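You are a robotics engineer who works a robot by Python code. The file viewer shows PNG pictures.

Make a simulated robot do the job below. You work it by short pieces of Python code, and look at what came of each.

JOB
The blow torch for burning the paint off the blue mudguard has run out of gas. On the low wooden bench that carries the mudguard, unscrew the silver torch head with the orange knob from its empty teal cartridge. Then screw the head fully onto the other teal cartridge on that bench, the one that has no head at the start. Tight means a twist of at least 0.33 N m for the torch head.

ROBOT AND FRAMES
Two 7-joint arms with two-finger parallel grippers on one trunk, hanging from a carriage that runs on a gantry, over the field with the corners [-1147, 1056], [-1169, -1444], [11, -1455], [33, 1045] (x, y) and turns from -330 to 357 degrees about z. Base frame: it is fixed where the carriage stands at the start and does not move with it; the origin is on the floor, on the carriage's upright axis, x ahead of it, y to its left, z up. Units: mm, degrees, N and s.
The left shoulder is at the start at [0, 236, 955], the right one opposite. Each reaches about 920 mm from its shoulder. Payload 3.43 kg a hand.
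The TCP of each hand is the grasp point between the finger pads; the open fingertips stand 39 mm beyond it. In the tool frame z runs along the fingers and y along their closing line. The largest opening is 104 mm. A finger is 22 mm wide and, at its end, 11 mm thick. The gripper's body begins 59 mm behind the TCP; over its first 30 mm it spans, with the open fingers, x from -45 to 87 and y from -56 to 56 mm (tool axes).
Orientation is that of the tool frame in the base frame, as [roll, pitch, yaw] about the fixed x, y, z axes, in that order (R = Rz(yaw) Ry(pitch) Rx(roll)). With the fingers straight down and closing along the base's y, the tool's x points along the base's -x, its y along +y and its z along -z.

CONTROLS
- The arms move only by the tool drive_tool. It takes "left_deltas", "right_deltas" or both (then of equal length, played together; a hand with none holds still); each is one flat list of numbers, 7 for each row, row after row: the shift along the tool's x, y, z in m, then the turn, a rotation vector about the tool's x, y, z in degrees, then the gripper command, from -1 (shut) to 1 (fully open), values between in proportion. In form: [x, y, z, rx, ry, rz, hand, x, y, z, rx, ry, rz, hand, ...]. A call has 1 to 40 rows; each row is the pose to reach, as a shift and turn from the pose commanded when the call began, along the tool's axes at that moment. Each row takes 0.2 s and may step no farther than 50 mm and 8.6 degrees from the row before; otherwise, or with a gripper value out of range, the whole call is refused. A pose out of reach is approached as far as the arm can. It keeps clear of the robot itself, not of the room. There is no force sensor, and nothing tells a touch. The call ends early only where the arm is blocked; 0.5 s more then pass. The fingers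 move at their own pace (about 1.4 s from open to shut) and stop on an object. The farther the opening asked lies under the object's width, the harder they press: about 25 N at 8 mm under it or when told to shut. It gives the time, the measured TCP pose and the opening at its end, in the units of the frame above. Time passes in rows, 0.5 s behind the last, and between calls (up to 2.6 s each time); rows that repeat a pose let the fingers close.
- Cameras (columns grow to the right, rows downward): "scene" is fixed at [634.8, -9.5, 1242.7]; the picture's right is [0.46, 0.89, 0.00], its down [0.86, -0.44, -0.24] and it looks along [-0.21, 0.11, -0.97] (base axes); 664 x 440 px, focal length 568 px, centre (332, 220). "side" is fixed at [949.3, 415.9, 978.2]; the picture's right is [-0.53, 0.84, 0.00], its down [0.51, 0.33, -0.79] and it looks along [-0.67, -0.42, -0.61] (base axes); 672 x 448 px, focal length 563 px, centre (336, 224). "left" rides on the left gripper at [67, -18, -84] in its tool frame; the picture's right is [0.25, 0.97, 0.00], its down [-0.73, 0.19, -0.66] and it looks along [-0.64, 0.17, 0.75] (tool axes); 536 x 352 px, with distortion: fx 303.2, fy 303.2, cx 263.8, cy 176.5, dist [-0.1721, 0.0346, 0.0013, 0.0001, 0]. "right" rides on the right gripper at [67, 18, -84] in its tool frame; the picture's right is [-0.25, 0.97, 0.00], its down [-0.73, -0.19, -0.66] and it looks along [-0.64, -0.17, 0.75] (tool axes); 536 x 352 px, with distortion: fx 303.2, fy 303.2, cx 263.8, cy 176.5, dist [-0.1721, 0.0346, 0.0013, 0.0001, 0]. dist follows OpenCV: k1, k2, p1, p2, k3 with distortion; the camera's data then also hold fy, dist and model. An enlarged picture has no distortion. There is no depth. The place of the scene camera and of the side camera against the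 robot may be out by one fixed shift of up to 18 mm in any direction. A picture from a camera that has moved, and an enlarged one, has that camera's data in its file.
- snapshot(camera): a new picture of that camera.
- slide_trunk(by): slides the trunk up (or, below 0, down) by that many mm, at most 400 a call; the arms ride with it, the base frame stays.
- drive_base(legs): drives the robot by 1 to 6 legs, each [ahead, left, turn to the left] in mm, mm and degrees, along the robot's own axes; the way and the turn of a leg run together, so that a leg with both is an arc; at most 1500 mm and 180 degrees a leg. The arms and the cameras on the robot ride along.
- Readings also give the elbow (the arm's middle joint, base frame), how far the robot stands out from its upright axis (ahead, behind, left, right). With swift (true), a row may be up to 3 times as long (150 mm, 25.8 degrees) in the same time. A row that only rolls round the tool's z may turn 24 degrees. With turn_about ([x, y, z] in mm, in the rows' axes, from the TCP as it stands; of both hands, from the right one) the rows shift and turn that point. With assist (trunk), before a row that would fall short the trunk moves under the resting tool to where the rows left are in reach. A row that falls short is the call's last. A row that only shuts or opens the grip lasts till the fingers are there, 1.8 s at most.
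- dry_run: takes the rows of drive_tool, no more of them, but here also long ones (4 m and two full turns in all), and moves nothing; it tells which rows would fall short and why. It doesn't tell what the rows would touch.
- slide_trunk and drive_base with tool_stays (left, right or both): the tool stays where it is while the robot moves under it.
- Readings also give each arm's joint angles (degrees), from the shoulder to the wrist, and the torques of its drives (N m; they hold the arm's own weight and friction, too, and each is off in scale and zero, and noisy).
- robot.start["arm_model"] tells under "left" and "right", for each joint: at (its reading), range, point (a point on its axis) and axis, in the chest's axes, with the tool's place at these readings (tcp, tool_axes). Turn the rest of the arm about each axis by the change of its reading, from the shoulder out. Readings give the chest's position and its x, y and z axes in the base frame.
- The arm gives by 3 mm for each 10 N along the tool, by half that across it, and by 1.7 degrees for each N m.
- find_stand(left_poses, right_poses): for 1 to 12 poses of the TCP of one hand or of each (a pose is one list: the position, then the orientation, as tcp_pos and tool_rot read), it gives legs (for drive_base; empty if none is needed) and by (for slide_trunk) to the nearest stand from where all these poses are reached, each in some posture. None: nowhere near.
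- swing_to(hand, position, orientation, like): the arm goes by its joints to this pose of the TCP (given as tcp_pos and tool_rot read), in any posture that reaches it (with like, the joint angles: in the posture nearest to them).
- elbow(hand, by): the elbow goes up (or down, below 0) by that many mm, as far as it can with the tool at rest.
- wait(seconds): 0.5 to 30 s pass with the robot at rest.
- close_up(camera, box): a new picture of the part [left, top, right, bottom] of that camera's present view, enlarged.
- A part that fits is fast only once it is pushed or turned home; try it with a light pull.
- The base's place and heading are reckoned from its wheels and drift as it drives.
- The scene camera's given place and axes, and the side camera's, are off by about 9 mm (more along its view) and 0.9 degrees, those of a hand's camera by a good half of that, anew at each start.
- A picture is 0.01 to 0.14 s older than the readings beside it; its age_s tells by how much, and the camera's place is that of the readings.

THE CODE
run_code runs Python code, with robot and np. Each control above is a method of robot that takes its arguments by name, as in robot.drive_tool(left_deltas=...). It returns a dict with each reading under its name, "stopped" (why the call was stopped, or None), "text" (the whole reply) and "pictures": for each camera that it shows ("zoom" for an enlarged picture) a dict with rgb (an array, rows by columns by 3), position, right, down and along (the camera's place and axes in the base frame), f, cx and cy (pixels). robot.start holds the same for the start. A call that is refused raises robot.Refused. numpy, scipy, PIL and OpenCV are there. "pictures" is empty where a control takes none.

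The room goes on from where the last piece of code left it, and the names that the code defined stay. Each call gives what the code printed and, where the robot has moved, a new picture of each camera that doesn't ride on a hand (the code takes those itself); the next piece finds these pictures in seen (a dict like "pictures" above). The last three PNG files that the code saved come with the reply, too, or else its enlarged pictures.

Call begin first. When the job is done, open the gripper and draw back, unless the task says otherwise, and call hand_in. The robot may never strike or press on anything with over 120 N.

Request:
begin()

```text
The code runs in /workdir/runs/start0.
clock: 0.0
left_tcp_pos: [492.3, 314.1, 704.8]
left_tool_rot: [179.9, -0.1, 179.9]
left_grip_width: 104.1
left_joint angles: [8.9, -6.1, 76.3, 47.8, 105.8, 163.9, 96.9]
left_joint torques: [0.19, 16.84, 17.78, 9.27, 0.36, -0.11, 0.05]
left_elbow: [147.0, 259.4, 773.3]
right_tcp_pos: [446.9, -165.4, 722.2]
right_tool_rot: [180.0, 0.1, 180.0]
right_grip_width: 104.1
right_joint angles: [-9.0, -22.9, 95.1, 45.9, 105.8, 163.9, 114.9]
right_joint torques: [0.62, 19.69, 15.49, 9.79, 0.04, 0.05, -0.01]
right_elbow: [99.5, -220.6, 794.0]
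trunk travel left (down, up): [-129.0, 511.0]
robot x, y, heading: [-1.0, -0.1, 0.2]
stands out: [544.0, 138.0, 379.0, 317.0]
chest position: [-0.7, 0.3, 954.2]
chest axes: [[1.0, 0.0, 0.0], [0.0, 1.0, 0.0], [0.0, 0.0, 1.0]]
at 0 s; pictures: scene, side
```

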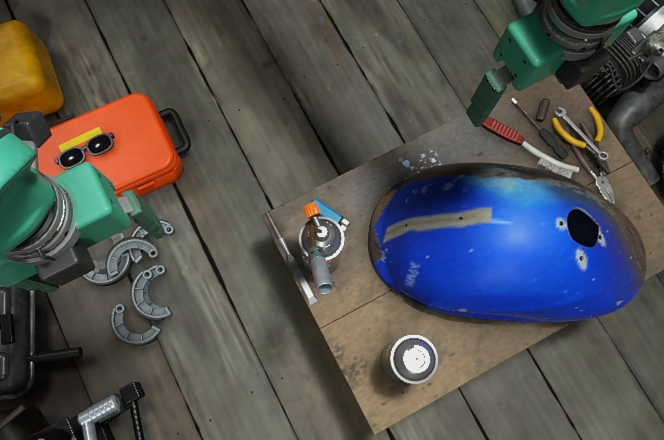

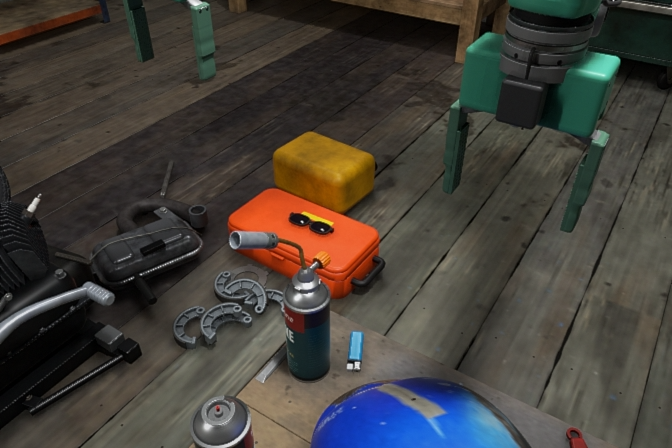

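```python
import json
from PIL import Image
print(robot.start.keys())
print(json.dumps(robot.start['arm_model'],default=lambda o:np.asarray(o).tolist()))
for k,v in robot.start['pictures'].items():
    print(k,{a:b for a,b in v.items() if a!='rgb'})
a=robot.close_up(camera='scene',box=[250,170,470,410])
Image.fromarray(a['pictures']['zoom']['rgb']).save('a.png')
b=robot.close_up(camera='side',box=[180,210,400,448])
Image.fromarray(b['pictures']['zoom']['rgb']).save('b.png')
print(b['text'])
print({k:v for k,v in b['pictures']['zoom'].items() if k!='rgb'})
```

```text
dict_keys(['stopped', 'text', 'clock', 'left_tcp_pos', 'left_tool_rot', 'left_grip_width', 'left_joint angles', 'left_joint torques', 'left_elbow', 'right_tcp_pos', 'right_tool_rot', 'right_grip_width', 'right_joint angles', 'right_joint torques', 'right_elbow', 'trunk travel left (down, up)', 'robot x, y, heading', 'stands out', 'chest position', 'chest axes', 'pictures', 'arm_model'])
{"left": {"at": [8.92, -6.13, 76.34, 47.83, 105.82, 163.86, 96.9], "range": [[-107.0, 107.0], [-66.0, 124.0], [-26.0, 95.0], [2.0, 147.0], [-164.0, 164.0], [-164.0, 164.0], [-172.0, 172.0]], "point": [[0.0, 235.9, 102.8], [0.0, 235.9, 0.0], [-17.1, 233.2, -160.8], [145.8, 258.8, -180.2], [268.3, 278.0, -156.7], [491.6, 313.1, -36.3], [491.6, 313.1, -106.3]], "axis": [[0.0, 0.0, 1.0], [0.1551, -0.9879, 0.0], [0.1551, -0.9879, 0.0], [0.1551, -0.9879, 0.0], [-0.8719, -0.1369, -0.4701], [-0.8596, 0.104, 0.5002], [0.0001, 0.0, 1.0]], "slides": [false, false, false, false, false, false, false], "tcp": [491.6, 313.1, -250.8], "tool_axes": [[-1.0, 0.0001, 0.0001], [0.0001, 1.0, 0.0], [-0.0001, 0.0, -1.0]]}, "right": {"at": [-9.04, -22.9, 95.11, 45.9, 105.84, 163.87, 114.88], "range": [[-107.0, 107.0], [-66.0, 124.0], [-26.0, 95.0],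 [2.0, 147.0], [-164.0, 164.0], [-164.0, 164.0], [-172.0, 172.0]], "point": [[0.0, -235.9, 102.8], [0.0, -235.9, 0.0], [-62.1, -245.8, -148.9], [101.3, -219.8, -162.6], [223.7, -200.3, -138.9], [446.8, -164.8, -18.2], [446.8, -164.8, -88.2]], "axis": [[0.0, 0.0, -1.0], [0.1571, -0.9876, 0.0], [0.1571, -0.9876, 0.0], [0.1571, -0.9876, 0.0], [0.8711, 0.1386, 0.4712], [0.7862, 0.3644, -0.4991], [0.0012, 0.0005, -1.0]], "slides": [false, false, false, false, false, false, false], "tcp": [447.0, -164.7, -232.7], "tool_axes": [[-1.0, 0.0002, -0.0012], [0.0002, 1.0, 0.0005], [0.0012, 0.0005, -1.0]]}}
scene {'position': array([ 634.8,   -9.5, 1242.7]), 'right': array([0.4574, 0.8892, 0.    ]), 'down': array([ 0.8639, -0.4444, -0.2373]), 'along': array([-0.211 ,  0.1085, -0.9714]), 'f': 567.7, 'cx': 332.0, 'cy': 220.0, 'age_s': 0.038}
right {'position': array([ 380.4, -148.4,  806.2]), 'right': array([ 2.533e-01,  9.673e-01, -5.000e-04]), 'down': array([ 0.7282, -0.1903,  0.6583]), 'along': array([ 0.6367, -0.1671, -0.7528]), 'f': 303.2, 'cx': 263.8, 'cy': 176.5, 'fy': 303.2, 'dist': array([-1.721e-01,  3.460e-02,  1.300e-03,  1.000e-04,  0.000e+00]), 'model': 'radial', 'age_s': 0.027}
left {'position': array([424.9, 295.3, 787.5]), 'right': array([-2.515e-01,  9.678e-01,  6.000e-04]), 'down': array([0.7298, 0.1892, 0.657 ]), 'along': array([ 0.6357,  0.1657, -0.7539]), 'f': 303.2, 'cx': 263.8, 'cy': 176.5, 'fy': 303.2, 'dist': array([-1.721e-01,  3.460e-02,  1.300e-03,  1.000e-04,  0.000e+00]), 'model': 'radial', 'age_s': 0.027}
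side {'position': array([949.3, 415.9, 978.2]), 'right': array([-0.5348,  0.845 ,  0.    ]), 'down': array([ 0.5141,  0.3254, -0.7936]), 'along': array([-0.6705, -0.4244, -0.6085]), 'f': 563.3, 'cx': 336.0, 'cy': 224.0, 'age_s': 0.033}
1.88 times; it has an f, cx and cy of its own
{'position': array([949.3, 415.9, 978.2]), 'right': array([-0.5348,  0.845 ,  0.    ]), 'down': array([ 0.5141,  0.3254, -0.7936]), 'along': array([-0.6705, -0.4244, -0.6085]), 'f': 1060.4, 'cx': 422.6, 'cy': 26.4, 'age_s': 0.033}
at 0 s; pictures: a.png, b.png
```

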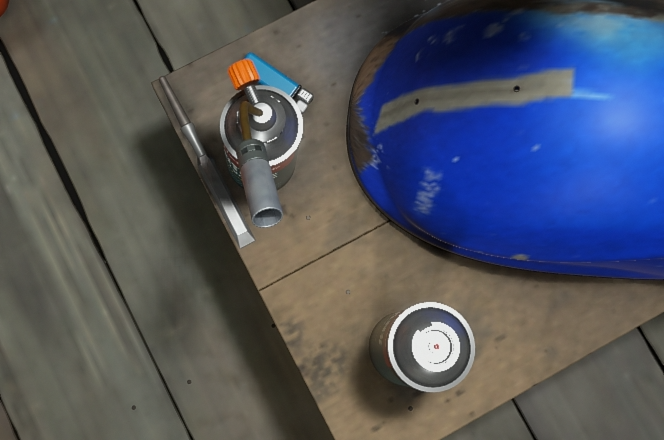

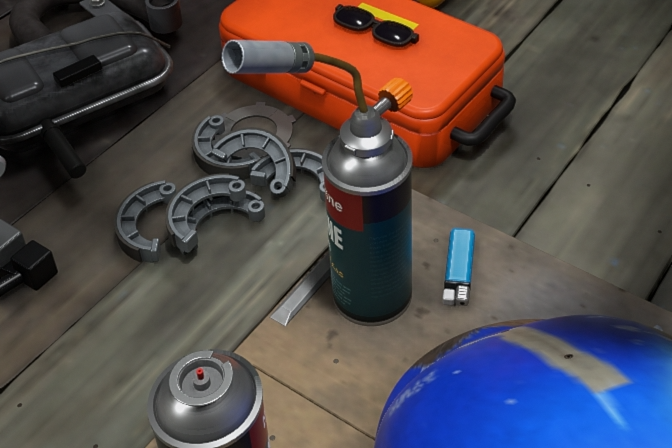

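```python
import cv2
from scipy.spatial.transform import Rotation as Rot
P={}
def save(p,name,scale=1):
    im=Image.fromarray(p['rgb'])
    if scale!=1: im=im.resize((int(im.width*scale),int(im.height*scale)),Image.LANCZOS)
    im.save(name+'.png'); P[name]=p
def zoom(cam,box,name):
    r=robot.close_up(camera=cam,box=box); p=r['pictures']['zoom']; save(p,name); return p
def snap(cam,name,scale=1):
    r=robot.snapshot(camera=cam); p=r['pictures'][cam]; save(p,name,scale); return p
def ray(p,u,v):
    if 'dist' in p and p.get('dist') is not None:
        K=np.array([[p['f'],0,p['cx']],[0,p.get('fy',p['f']),p['cy']],[0,0,1]])
        x,y=cv2.undistortPointsIter(np.array([[[u,v]]],float),K,np.array(p['dist']),None,None,(3,100,1e-9))[0,0]
    else:
        x,y=(u-p['cx'])/p['f'],(v-p['cy'])/p['f']
    d=np.array(p['along'])+x*np.array(p['right'])+y*np.array(p['down'])
    return np.array(p['position'],float),d/np.linalg.norm(d)
def tri(obs):
    A=np.zeros((3,3));b=np.zeros(3);rs=[]
    for p,u,v in obs:
        o,d=ray(P[p] if isinstance(p,str) else p,u,v);M=np.eye(3)-np.outer(d,d);A+=M;b+=M@o;rs.append((o,M))
    x=np.linalg.solve(A,b)
    return x.round(1),[round(float(np.linalg.norm(M@(x-o))),1) for o,M in rs]
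def onz(p,u,v,z):
    o,d=ray(P[p] if isinstance(p,str) else p,u,v);return (o+d*(z-o[2])/d[2]).round(1)
def proj(p,X):
    p=P[p] if isinstance(p,str) else p
    X=np.atleast_2d(np.array(X,float))-p['position']
    c=np.stack([X@p['right'],X@p['down'],X@p['along']],1)
    K=np.array([[p['f'],0,p['cx']],[0,p.get('fy',p['f']),p['cy']],[0,0,1]])
    d=np.array(p['dist']) if p.get('dist') is not None else np.zeros(5)
    return cv2.projectPoints(c,np.zeros(3),np.zeros(3),K,d)[0][:,0]
P['a']=a['pictures']['zoom'];P['b']=b['pictures']['zoom']
zoom('side',[222,220,342,320],'c')
zoom('scene',[270,190,380,305],'d')
snap('right','e',2)
print(tri([('a',436,346),('b',200,373)]), tri([('a',266,216),('b',233,57)]),tri([('a',243,72),('b',397,93)]),tri([('a',303,97),('b',456,295)]), tri([('a',248,244),('b',280,321)]))
```

```text
(array([692.6,  95.3, 413.2]), [3.4, 3.4]) (array([555.2,  19.8, 535.5]), [1.6, 1.6]) (array([429.2,  62.2, 430. ]), [0.7, 0.7]) (array([428.6, 121.7, 222.2]), [0.4, 0.4]) (array([533.8,   6.7, 221.3]), [0.7, 0.7])
at 0 s; pictures: c.png, d.png, e.png
```

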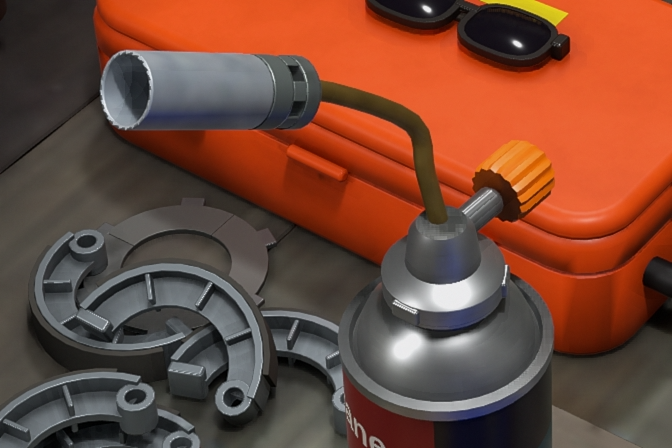

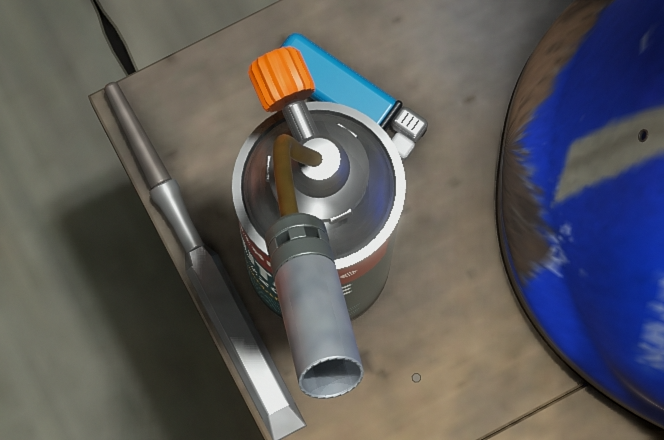

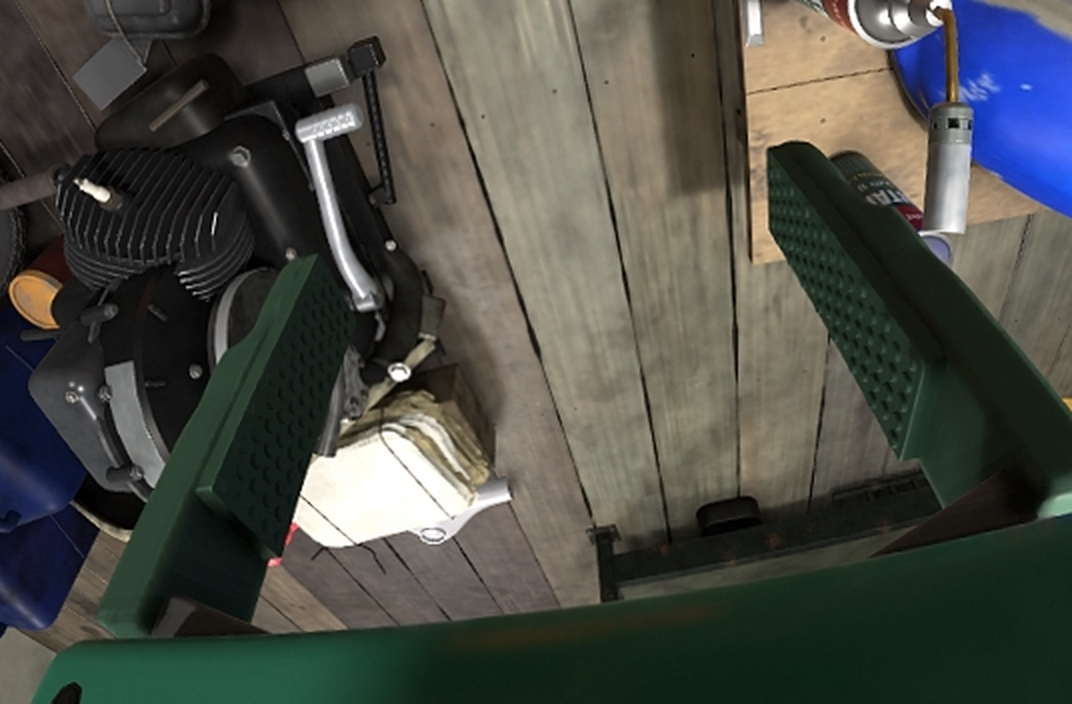

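```python
P['scene0']=robot.start['pictures']['scene'];P['side0']=robot.start['pictures']['side']
print('tube base',tri([('d',319,159),('c',437,221)]))
print('bend',tri([('d',283,142),('c',420,122)]))
print('burner start',tri([('d',290,218),('c',322,92)]))
print('burner end',tri([('d',331,377),('c',127,90)]))
print('knob',tri([('d',282,79),('c',514,180)]))
print('rim centre',tri([('d',319,188),('c',446,342)]))
for n,(u,v) in dict(c1=(263,213),c2=(375,433),c3=(560,72),m1=(369,245),m2=(400,296),m3=(450,318),m4=(385,195),m5=(540,324),ch1=(268,213),ch2=(313,303)).items(): print(n,onz('scene0',u,v,215))
AM=robot.start['arm_model']
def fk(h,q,full=False):
    m=AM[h];R=np.eye(3);t=np.zeros(3);pts=[]
    for i in range(7):
        p=np.array(m['point'][i]);ax=np.array(m['axis'][i]);ax=ax/np.linalg.norm(ax)
        pts.append(R@p+t)
        Ri=Rot.from_rotvec(ax*np.radians(q[i]-m['at'][i])).as_matrix()
        t=R@(p-Ri@p)+t;R=R@Ri
    pos=R@np.array(m['tcp'])+t;Rt=R@np.array(m['tool_axes']).T
    return (pos,Rt,pts) if full else (pos,Rt)
print([x for x in dir(robot) if not x.startswith('_')])
snap('left','f',2)
import time
```

```text
tube base (array([468.8,  58.9, 439.2]), [0.1, 0.1])
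bend (array([462.7,  48.2, 470.6]), [1.0, 1.0])
burner start (array([494.5,  36. , 499.3]), [1.0, 1.0])
burner end (array([556.2,  20.4, 536.6]), [1.2, 1.2])
knob (array([431.2,  62. , 429.7]), [0.9, 0.9])
rim centre (array([467.5,  58.6, 383.9]), [0.6, 0.6])
c1 [340.6  -3.2 215. ]
c2 [ 7.78e+02 -7.00e-01  2.15e+02]
c3 [349.5 647.5 215. ]
m1 [485.  144.2 215. ]
m2 [593.2 149.8 215. ]
m3 [668.5 210.4 215. ]
m4 [414.1 216.2 215. ]
m5 [751.1 347.8 215. ]
ch1 [344.9   5.1 215. ]
ch2 [532.6   4.6 215. ]
['Refused', 'start']
at 0 s; pictures: f.png
```

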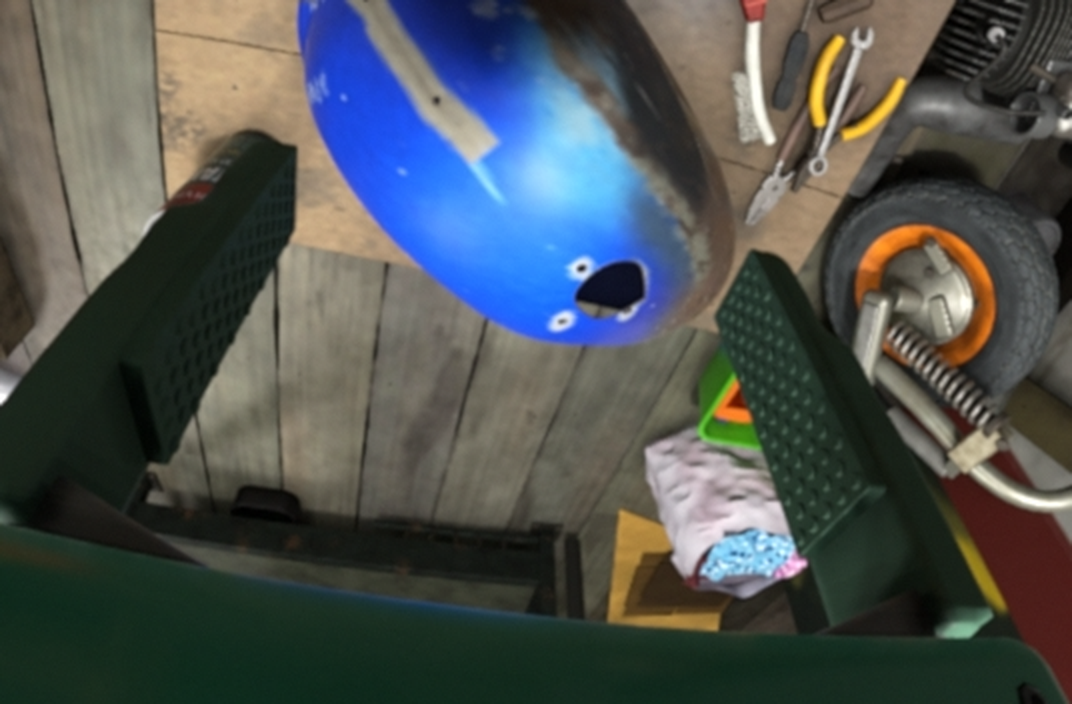

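```python
from scipy.optimize import least_squares
S=dict(robot.start)
def upd(r):
    for k,v in r.items():
        if k not in('pictures',): S[k]=v
    return r
def rpy2R(e): return Rot.from_euler('xyz',e,degrees=True).as_matrix()
def R2rpy(R): return Rot.from_matrix(R).as_euler('xyz',degrees=True)
def meas(h): return np.array(S[h+'_tcp_pos'],float),rpy2R(S[h+'_tool_rot'])
cmd={h:meas(h) for h in('left','right')}
grip={'left':1.0,'right':1.0}
def sync(h): cmd[h]=meas(h)
def Rz(a): return Rot.from_euler('z',a,degrees=True).as_matrix()
def ori(az,pitch,camup=False):
    # tool z points to azimuth az, pitch below the horizon; camera beneath / behind unless camup
    a,p=np.radians([az,pitch]);z=np.array([np.cos(a)*np.cos(p),np.sin(a)*np.cos(p),-np.sin(p)])
    y=np.array([-np.sin(a),np.cos(a),0.])
    if camup:y=-y
    return np.stack([np.cross(y,z),y,z],1)
def rows_for(h,poses,g):
    p0,R0=cmd[h];out=[]
    for i,(p,R) in enumerate(poses):
        gi=g[i] if np.ndim(g) else g
        out+=list(R0.T@(p-p0)/1000)+list(Rot.from_matrix(R0.T@R).as_rotvec(degrees=True))+[gi]
    return [float(x) for x in out]
def interp(a,b,step=30,ang=6,nmin=1):
    (p0,R0),(p1,R1)=a,b;rv=Rot.from_matrix(R0.T@R1).as_rotvec()
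    n=max(nmin,int(np.ceil(np.linalg.norm(p1-p0)/step)),int(np.ceil(np.degrees(np.linalg.norm(rv))/ang)))
    return [(p0+(p1-p0)*i/n,R0@Rot.from_rotvec(rv*i/n).as_matrix()) for i in range(1,n+1)]
def status(h):
    p,R=meas(h);pc,Rc=cmd[h]
    print(h,'t',S['clock'],'pos',p,'rot',S[h+'_tool_rot'],'w',S[h+'_grip_width'],'err',(p-pc).round(1),Rot.from_matrix(R@Rc.T).as_rotvec(degrees=True).round(2),'\n   q',S[h+'_joint angles'],'tq',S[h+'_joint torques'],'elbow',S[h+'_elbow'])
def play(h,poses,g=None,quiet=False,**kw):
    g=grip[h] if g is None else g
    for i in range(0,len(poses),40):
        ch=poses[i:i+40];gg=g[i:i+40] if np.ndim(g) else g
        r=upd(robot.drive_tool(**{h+'_deltas':rows_for(h,ch,gg)},**kw))
        cmd[h]=ch[-1];grip[h]=gg[-1] if np.ndim(gg) else gg
        if r['stopped']:
            print('STOPPED',r['stopped'],r['text']);sync(h);status(h);raise RuntimeError('stopped')
    if not quiet: status(h)
    return r
def go(h,p=None,R=None,g=None,step=30,ang=6,quiet=False,nmin=1):
    p=cmd[h][0] if p is None else np.array(p,float);R=cmd[h][1] if R is None else R
    return play(h,interp(cmd[h],(p,R),step,ang,nmin),g,quiet)
def dry(h,p,R):
    ps=interp(cmd[h],(np.array(p,float),R),45,8)
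    r=robot.dry_run(**{h+'_deltas':rows_for(h,ps,grip[h])});print(r['text']);return r
def chest(): return np.array(S['chest position'],float),np.array(S['chest axes'],float).T
def ik(h,p,R,q0,ch=None,w=0.002):
    c,C=chest() if ch is None else ch
    pl=C.T@(np.array(p,float)-c);Rl=C.T@R
    rg=np.array(AM[h]['range']);q0=np.clip(q0,rg[:,0]+.1,rg[:,1]-.1)
    def f(q):
        a,B=fk(h,q);return np.r_[a-pl,200*Rot.from_matrix(B@Rl.T).as_rotvec(),w*(q-q0)]
    s=least_squares(f,q0,bounds=(rg[:,0],rg[:,1]),max_nfev=60)
    return s.x,np.linalg.norm(s.fun[:6])
dry('right',[480,-100,460],ori(90,45))
dry('right',[400,-70,460],ori(55,45))
print(ik('right',[480,-100,460],ori(90,45),S['right_joint angles']))
print(ik('right',[400,-70,460],ori(55,45),S['right_joint angles']))
```

```text
right hand would fall short: row 8, 9, 10, 11, 12, 13 (row 8: joint 5 at its end (1 is at the shoulder); short by 5.0 mm and 2.0 degrees; another posture of the arm reaches the last pose; with assist the robot looks for a place from which the rows are in reach)
right hand would fall short: row 6, 7, 8, 9 (row 6: joint 5 at its end (1 is at the shoulder); short by 7.0 mm and 2.0 degrees; another posture of the arm reaches the last pose; with assist the robot looks for a place from which the rows are in reach)
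(array([ -1.48843417,  23.54911583, -13.05056393,  86.04353662,
       164.        , 131.96194589,  45.35174891]), np.float64(63.1076414462107))
(array([-20.64816091,  -8.85886092, -13.04961398, 121.31683337,
       164.        ,  81.8577316 , 125.67414526]), np.float64(67.4952973845643))
at 0 s; pictures: scene, side
```

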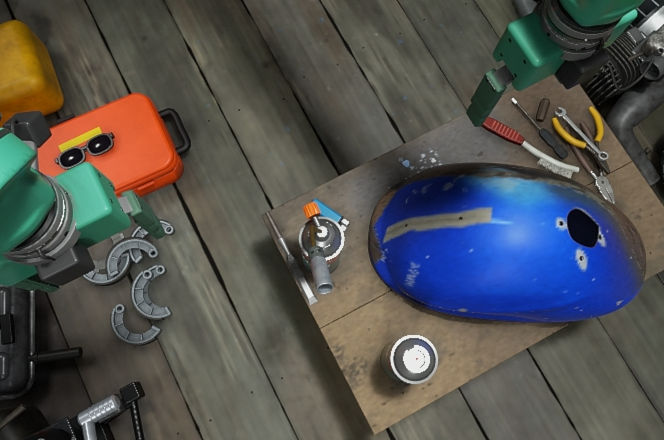

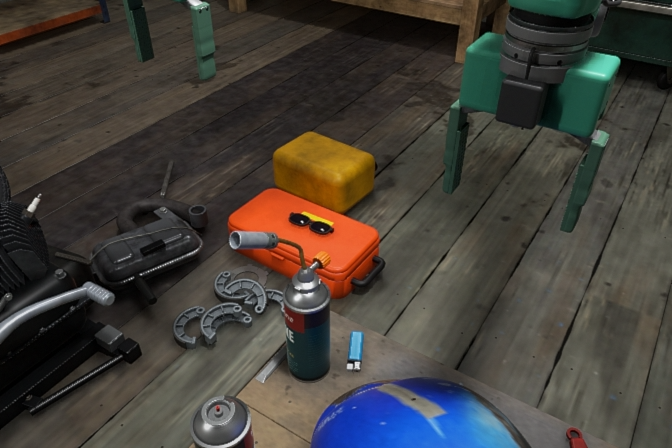

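```python
rng=np.random.default_rng(0)
def margin(h,q):
    rg=np.array(AM[h]['range']);return np.minimum(q-rg[:,0],rg[:,1]-q)
def ikc(h,p,R,q0,ch=None):
    # solution that keeps away from limits
    c,C=chest() if ch is None else ch
    pl=C.T@(np.array(p,float)-c);Rl=C.T@R
    rg=np.array(AM[h]['range']);mid=rg.mean(1);hw=(rg[:,1]-rg[:,0])/2;q0=np.clip(q0,rg[:,0]+.1,rg[:,1]-.1)
    def f(q):
        a,B=fk(h,q);return np.r_[a-pl,200*Rot.from_matrix(B@Rl.T).as_rotvec(),0.5*((q-mid)/hw)**3]
    s=least_squares(f,q0,bounds=(rg[:,0],rg[:,1]),max_nfev=80)
    return s.x,np.linalg.norm(s.fun[:6])
def allik(h,p,R,ch=None,n=10):
    rg=np.array(AM[h]['range']);out=[]
    for i in range(n):
        q0=rng.uniform(rg[:,0],rg[:,1]);q0[:4]=[0,30,30,40]
        q,e=ikc(h,p,R,q0,ch)
        if e<1 and not any(np.abs(q-o).max()<10 for o in out): out.append(q)
    return [o.round(0) for o in out]
def stand(x,y,hd,z): return np.array([x,y,z],float),Rz(hd)
t=time.time()
ch=stand(0,0,0,830)
for nm,p,R in [('view',[480,-100,460],ori(90,45)),('holdA',[468,59,320],ori(60,20)),('holdA up',[468,59,320],ori(60,20,True)),('holdA90',[468,59,320],ori(90,20)),('holdA90 up',[468,59,320],ori(90,20,True)),('holdB',[692,95,330],ori(40,25)),('holdB up',[692,95,330],ori(40,25,True))]:
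    print(nm,allik('right',p,R,ch))
for nm,p in [('A',[468,59,440]),('B',[692,95,440])]:
    print(nm,allik('left',p,ori(0,90),ch))
print(time.time()-t)
```

```text
view [array([   2.,  -15.,   62.,   52.,   87., -121.,  -44.])]
holdA [array([-18.,  -8.,  13.,  73.,  86., -47., -74.]), array([ -18.,  -23.,   49.,   45., -111.,   46.,   72.])]
holdA up [array([ -18.,  -17.,   34.,   58., -115.,   46., -103.]), array([-18., -13.,  23.,  66.,  88., -47., 104.]), array([ -18.,   -9.,   14.,   72., -118.,   47.,  -99.]), array([-18., -17.,  34.,  57.,  90., -46., 101.])]
holdA90 [array([ -11.,    7.,   22.,   43., -132.,   88.,   51.]), array([-11.,  10.,  14.,  49.,  99., -88., -77.])]
holdA90 up [array([ -11.,   10.,   14.,   49., -132.,   88., -128.]), array([-11.,   8.,  19.,  46.,  99., -88., 103.])]
holdB []
holdB up []
A [array([ -21.,  -11.,   67.,   46.,   46., -128.,   66.]), array([-21.,   3.,  32.,  75., 124., 143., 145.]), array([ -21.,   -1.,   42.,   67.,   53., -139.,   74.])]
B []
33.89647817611694
at 0 s; pictures: none, as the robot has not moved
```

```python
zoom('side',[420,0,650,240],'g1')
go('left',R=Rz(-58)@cmd['left'][1])
zoom('side',[420,0,650,240],'g2')
```

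```text
left t 2.5 pos [492.4 313.9 704.7] rot [-179.9, 0.0, 121.9] w 104.1 err [ 0.1 -0.2 -0.1] [-0.19  0.12  0.  ] 
   q [8.9, -9.6, 85.8, 37.8, 116.8, 151.6, 49.9] tq [0.31, 16.94, 17.77, 9.42, 0.4, -0.13, 0.02] elbow [136.7, 254.5, 799.4]
at 2 s; pictures: scene, side, g1.png, g2.png
```

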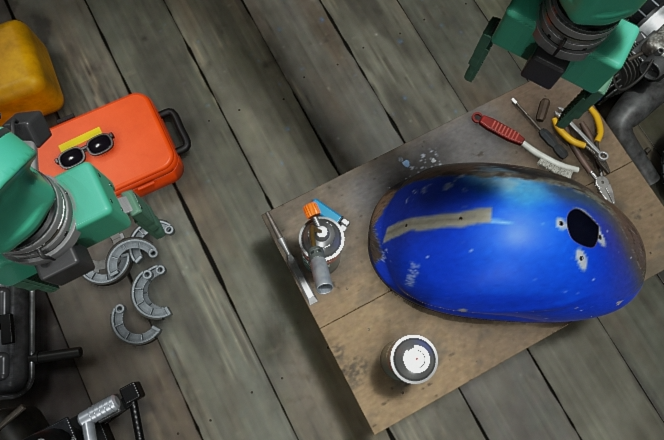

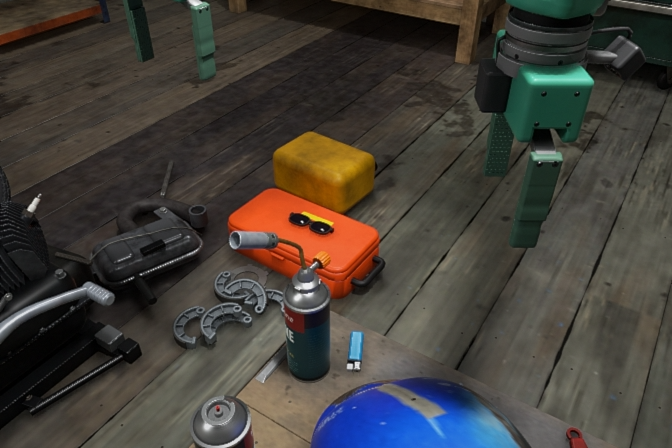

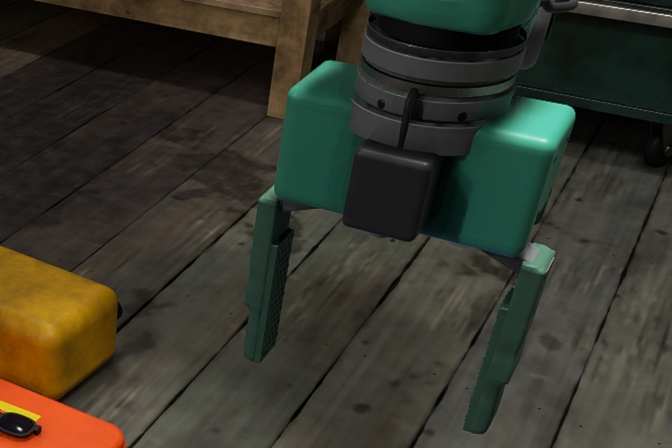

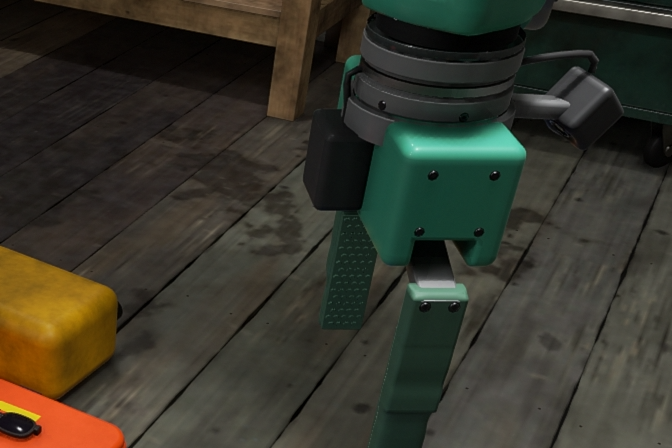

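```python
def swing(h,p,R,like):
    r=upd(robot.swing_to(hand=h,position=[float(x) for x in p],orientation=[float(x) for x in R2rpy(R)],like=[float(x) for x in like]))
    cmd[h]=(np.array(p,float),R)
    if r['stopped']: print(r['text']);sync(h)
    status(h);return r
p=[500,-150,700];R=ori(60,50)
q,e=ikc('right',p,R,np.array([2,-15,62,52,87,-121,-44.]));print(q.round(0),e)
q0=np.array(S['right_joint angles'])
c,C=chest()
print(np.array([c+C@fk('right',q0+(q-q0)*t)[0] for t in np.linspace(0,1,9)]).round(0))
q2,e=ikc('right',p,R,np.array([2,-15,62,52,-130,110,80.]));print(q2.round(0),e)
print(np.array([c+C@fk('right',q0+(q2-q0)*t)[0] for t in np.linspace(0,1,9)]).round(0))
```

```text
[   4.  -19.   61.   77.   77. -121.  -11.] 0.0004668036119270608
[[ 448. -165.  722.]
 [ 508. -282.  748.]
 [ 566. -349.  830.]
 [ 611. -345.  926.]
 [ 633. -278.  988.]
 [ 630. -184.  986.]
 [ 604. -110.  916.]
 [ 559.  -94.  806.]
 [ 500. -150.  700.]]
[   8.  -41.   95.   50. -164.   98.   85.] 38.39822413703437
[[ 448. -165.  722.]
 [ 445. -311.  751.]
 [ 401. -399.  849.]
 [ 349. -392.  968.]
 [ 323. -299. 1047.]
 [ 341. -172. 1044.]
 [ 396.  -77.  957.]
 [ 459.  -67.  820.]
 [ 502. -149.  693.]]
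at 2 s; pictures: none, as the robot has not moved
```

```python
swing('right',p,R,q)
CAL={'left':[],'right':[]}
def calshot(h,name=None,scale=2):
    r=upd(robot.snapshot(camera=h));p=r['pictures'][h]
    CAL[h].append((p,meas(h)))
    if name: save(p,name,scale)
    return p
calshot('right','r0')
```

```text
right t 10.0 pos [ 500.9 -150.3  699.4] rot [179.9, 40.2, -119.9] w 104.1 err [ 0.9 -0.3 -0.6] [ 0.21 -0.03  0.16] 
   q [4.5, -28.4, 84.9, 60.0, 75.3, -117.5, -14.8] tq [0.92, 18.95, 15.61, 9.78, 0.67, 0.55, 0.03] elbow [76.6, -243.3, 728.7]
at 10 s; pictures: scene, side, r0.png
```

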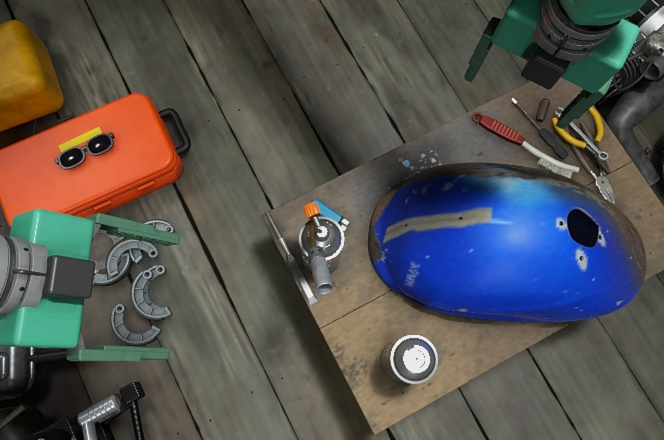

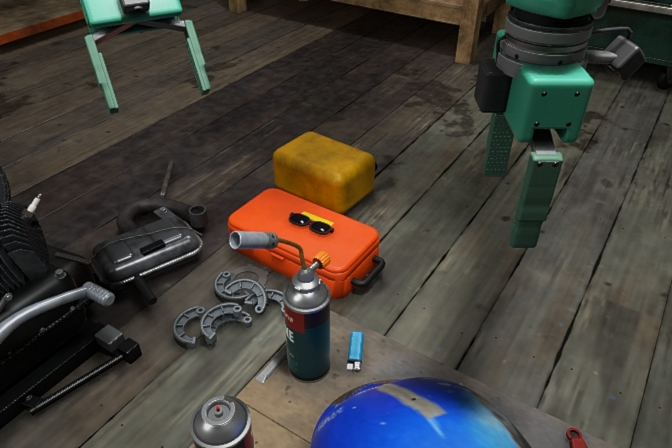

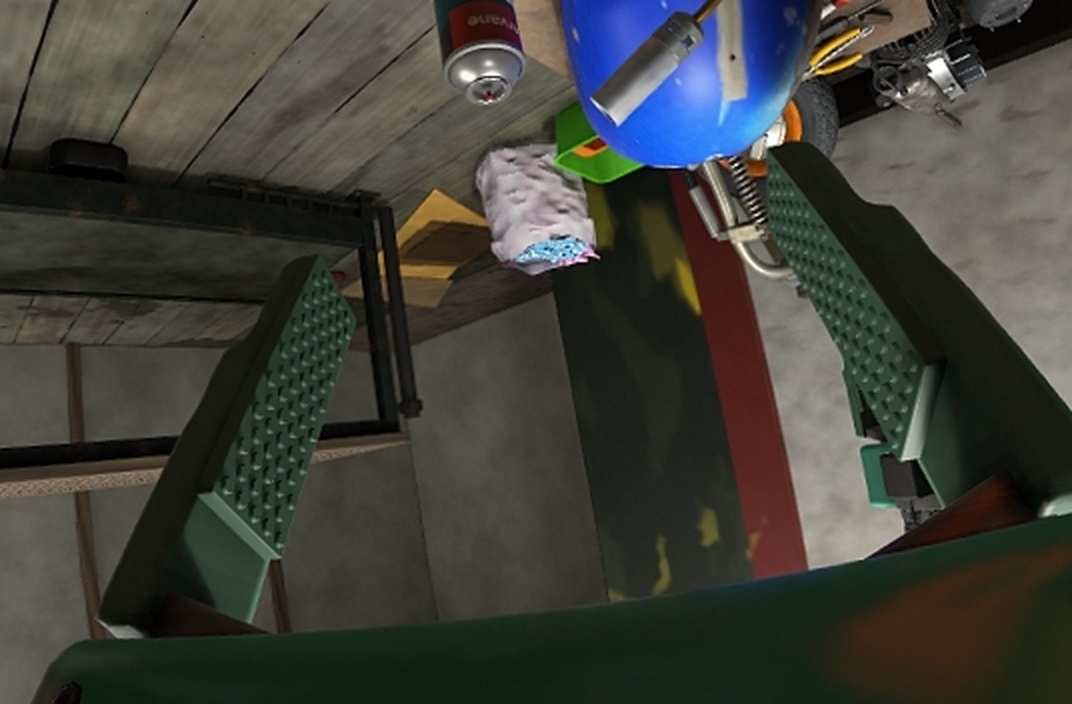

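```python
r=upd(robot.slide_trunk(by=-115));print(r['text']);sync('left');sync('right')
go('right',[490,-130,560],ori(80,55));calshot('right','r1')
go('right',[480,-75,440],ori(88,45));calshot('right','r2')
```

```text
clock: 11.8
left_tcp_pos: [490.1, 313.6, 601.8]
left_tool_rot: [-179.9, -0.1, 122.0]
left_grip_width: 104.1
left_joint angles: [8.9, -8.7, 94.2, 29.2, 115.4, 153.2, 48.6]
left_joint torques: [0.39, 16.43, 17.67, 9.84, 0.43, -0.21, 0.1]
left_elbow: [136.7, 257.9, 693.7]
right_tcp_pos: [500.0, -150.0, 598.2]
right_tool_rot: [-180.0, 40.2, -119.9]
right_grip_width: 104.1
right_joint angles: [4.5, -28.1, 84.0, 60.6, 75.2, -117.4, -14.9]
right_joint torques: [0.76, 18.04, 15.16, 9.92, 0.57, 0.7, -0.04]
right_elbow: [79.1, -243.8, 626.7]
right hand out of reach, approached as far as the arm can: row 1
trunk travel left (down, up): [0.0, 640.0]
robot x, y, heading: [-1.0, -0.1, 0.2]
stands out: [571.0, 152.0, 385.0, 334.0]
chest position: [0.6, -0.2, 827.7]
chest axes: [[1.0, 0.0, 0.0001], [0.0, 1.0, 0.0], [-0.0001, 0.0, 1.0]]
right t 13.1 pos [ 491.  -129.2  559.8] rot [179.7, 34.9, -100.2] w 104.1 err [ 1.   0.8 -0.2] [-0.06  0.26 -0.03] 
   q [1.8, -19.5, 81.4, 49.5, 82.3, -129.5, -24.1] tq [0.87, 19.88, 15.7, 10.09, 0.56, 0.43, 0.02] elbow [107.8, -238.9, 636.5]
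right t 14.4 pos [479.5 -74.6 439.6] rot [180.0, 45.0, -92.2] w 104.1 err [-0.5  0.4 -0.4] [-0.   0.  -0.2] 
   q [-1.1, -17.3, 64.6, 48.2, 81.5, -111.9, -47.4] tq [0.86, 19.97, 15.03, 10.53, 0.72, 0.52, 0.0] elbow [96.1, -233.0, 593.1]
at 14 s; pictures: scene, side, r1.png, r2.png
```

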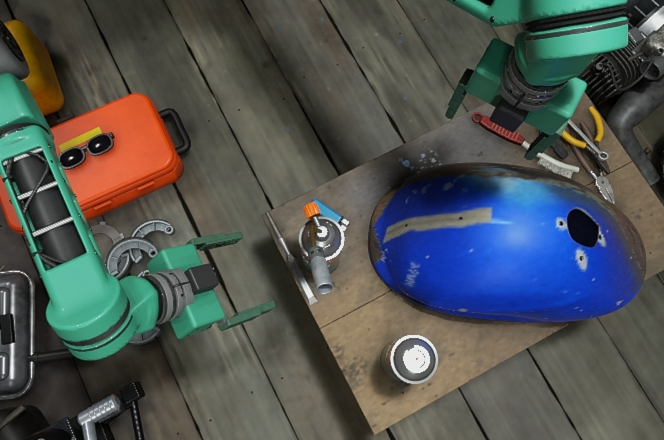

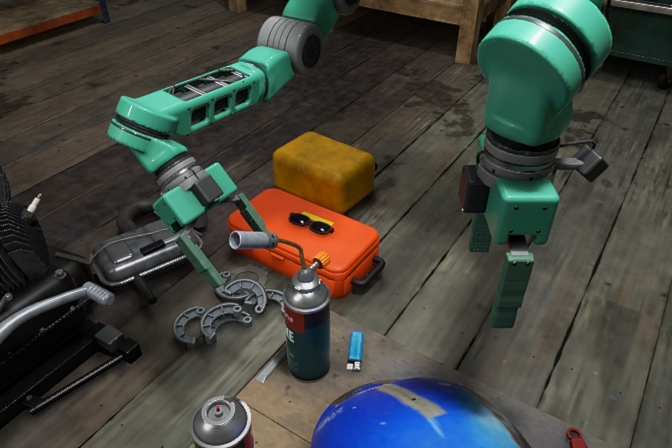

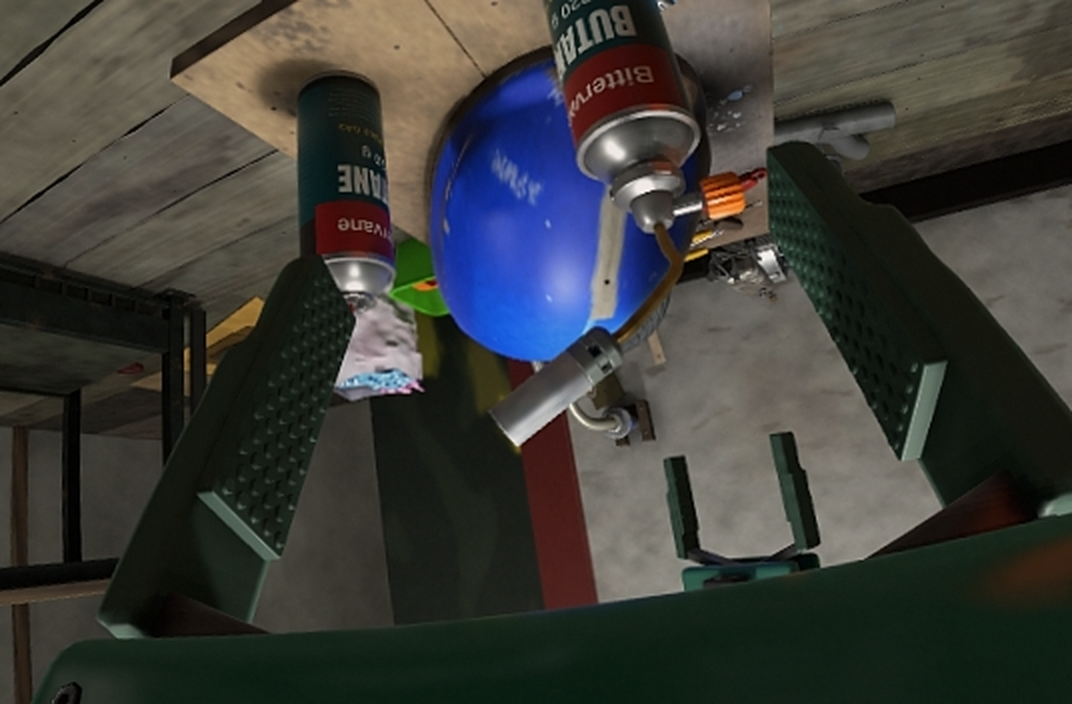

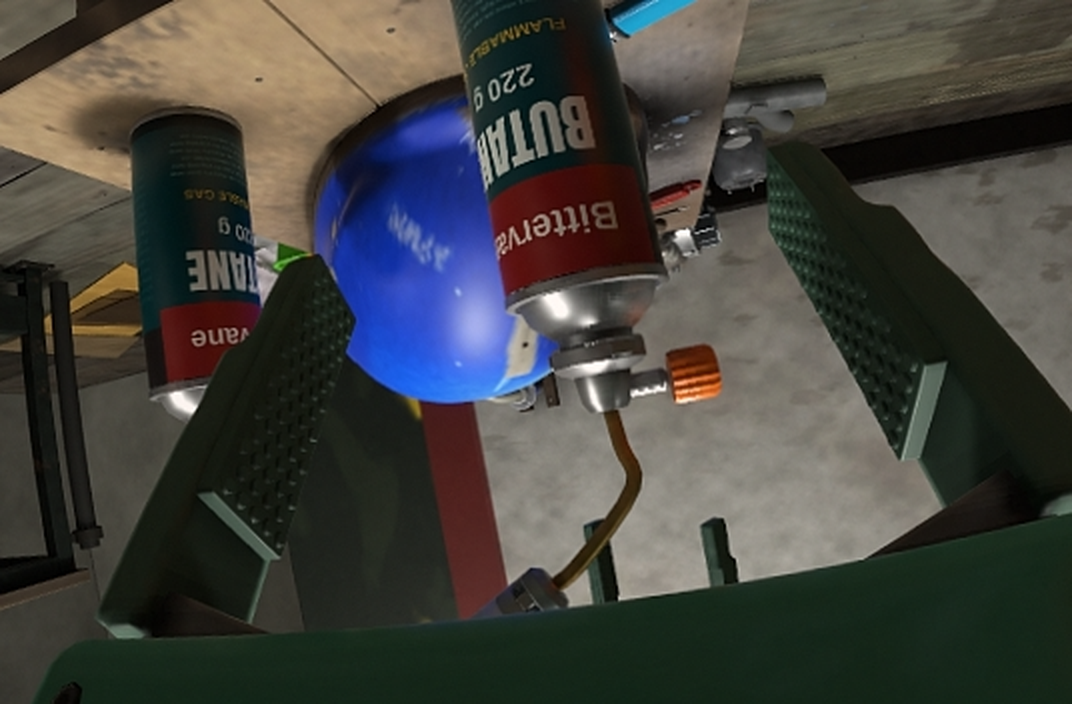

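```python
def zoomh(h,box,name):
    r=upd(robot.close_up(camera=h,box=[float(x) for x in box]));p=r['pictures']['zoom'];p['hand']=h;p['pose']=meas(h);save(p,name);return p
zoomh('right',[235,125,375,235],'rz2')
go('right',[450,-65,500],ori(70,50));calshot('right','r3');zoomh('right',[190,80,400,290],'rz3')
go('right',[400,-50,520],ori(50,60));calshot('right');
go('right',[450,-60,600],ori(55,80));calshot('right');
go('right',[520,-60,620],ori(85,85));calshot('right');
go('right',[560,-60,560],ori(110,70));calshot('right');
go('right',[570,-50,470],ori(100,50));calshot('right');
go('right',[590,-40,450],ori(65,48));calshot('right','r4')
```

```text
right t 15.8 pos [452.1 -65.9 498.4] rot [-179.9, 39.9, -110.2] w 104.1 err [ 2.1 -0.9 -1.6] [-0.12 -0.04 -0.26] 
   q [-5.8, -36.9, 75.5, 67.2, 68.4, -104.7, -27.1] tq [-0.04, 14.63, 15.16, 10.94, 0.61, 0.53, 0.02] elbow [32.1, -234.8, 596.6]
right t 17.2 pos [401.3 -51.7 519.3] rot [-180.0, 29.9, -130.0] w 104.1 err [ 1.3 -1.7 -0.7] [-0.08  0.06 -0.  ] 
   q [-17.4, -52.6, 81.5, 81.8, 47.6, -102.9, 1.7] tq [1.25, 11.84, 14.33, 10.42, 0.37, 0.43, -0.02] elbow [-16.7, -245.2, 609.6]
right t 18.4 pos [448.2 -59.7 599.5] rot [179.8, 9.7, -125.2] w 104.1 err [-1.8  0.3 -0.5] [-0.13  0.33 -0.17] 
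   q [-18.9, -19.4, 87.1, 53.0, 66.8, -148.3, 27.3] tq [0.6, 21.25, 15.21, 9.49, 0.05, 0.24, -0.05] elbow [107.0, -200.5, 647.4]
right t 20.1 pos [519.3 -59.9 618.1] rot [179.8, 4.8, -94.8] w 104.1 err [-0.7  0.1 -1.9] [-0.18  0.22  0.22] 
   q [-16.9, 8.5, 77.0, 30.4, 67.9, -151.4, -3.1] tq [0.15, 27.02, 15.59, 9.92, 0.02, 0.16, -0.05] elbow [182.1, -179.6, 702.5]
right t 21.7 pos [559.4 -60.6 559.6] rot [179.9, 19.7, -70.3] w 104.1 err [-0.6 -0.6 -0.4] [-0.31 -0.01 -0.27] 
   q [-10.3, 20.8, 55.3, 31.2, 75.6, -141.2, -38.0] tq [0.68, 31.86, 15.86, 10.25, 0.44, 0.38, 0.0] elbow [219.1, -196.9, 682.3]
right t 22.9 pos [569.5 -50.7 469.7] rot [179.9, 39.7, -80.4] w 104.1 err [-0.5 -0.7 -0.3] [-0.31  0.02 -0.34] 
   q [-4.8, 20.3, 41.9, 32.1, 80.1, -119.0, -50.6] tq [0.7, 31.41, 16.17, 10.62, 0.67, 0.48, 0.05] elbow [217.1, -219.2, 643.9]
right t 24.6 pos [589.4 -40.6 448.8] rot [-179.9, 41.7, -115.0] w 104.1 err [-0.6 -0.6 -1.2] [-0.3   0.06 -0.07] 
   q [-7.1, 2.5, 47.0, 47.6, 61.9, -89.2, -34.2] tq [1.11, 26.19, 15.66, 10.86, 0.69, 0.49, -0.02] elbow [154.1, -216.5, 599.6]
at 25 s; pictures: scene, side, r3.png, rz3.png, r4.png
```

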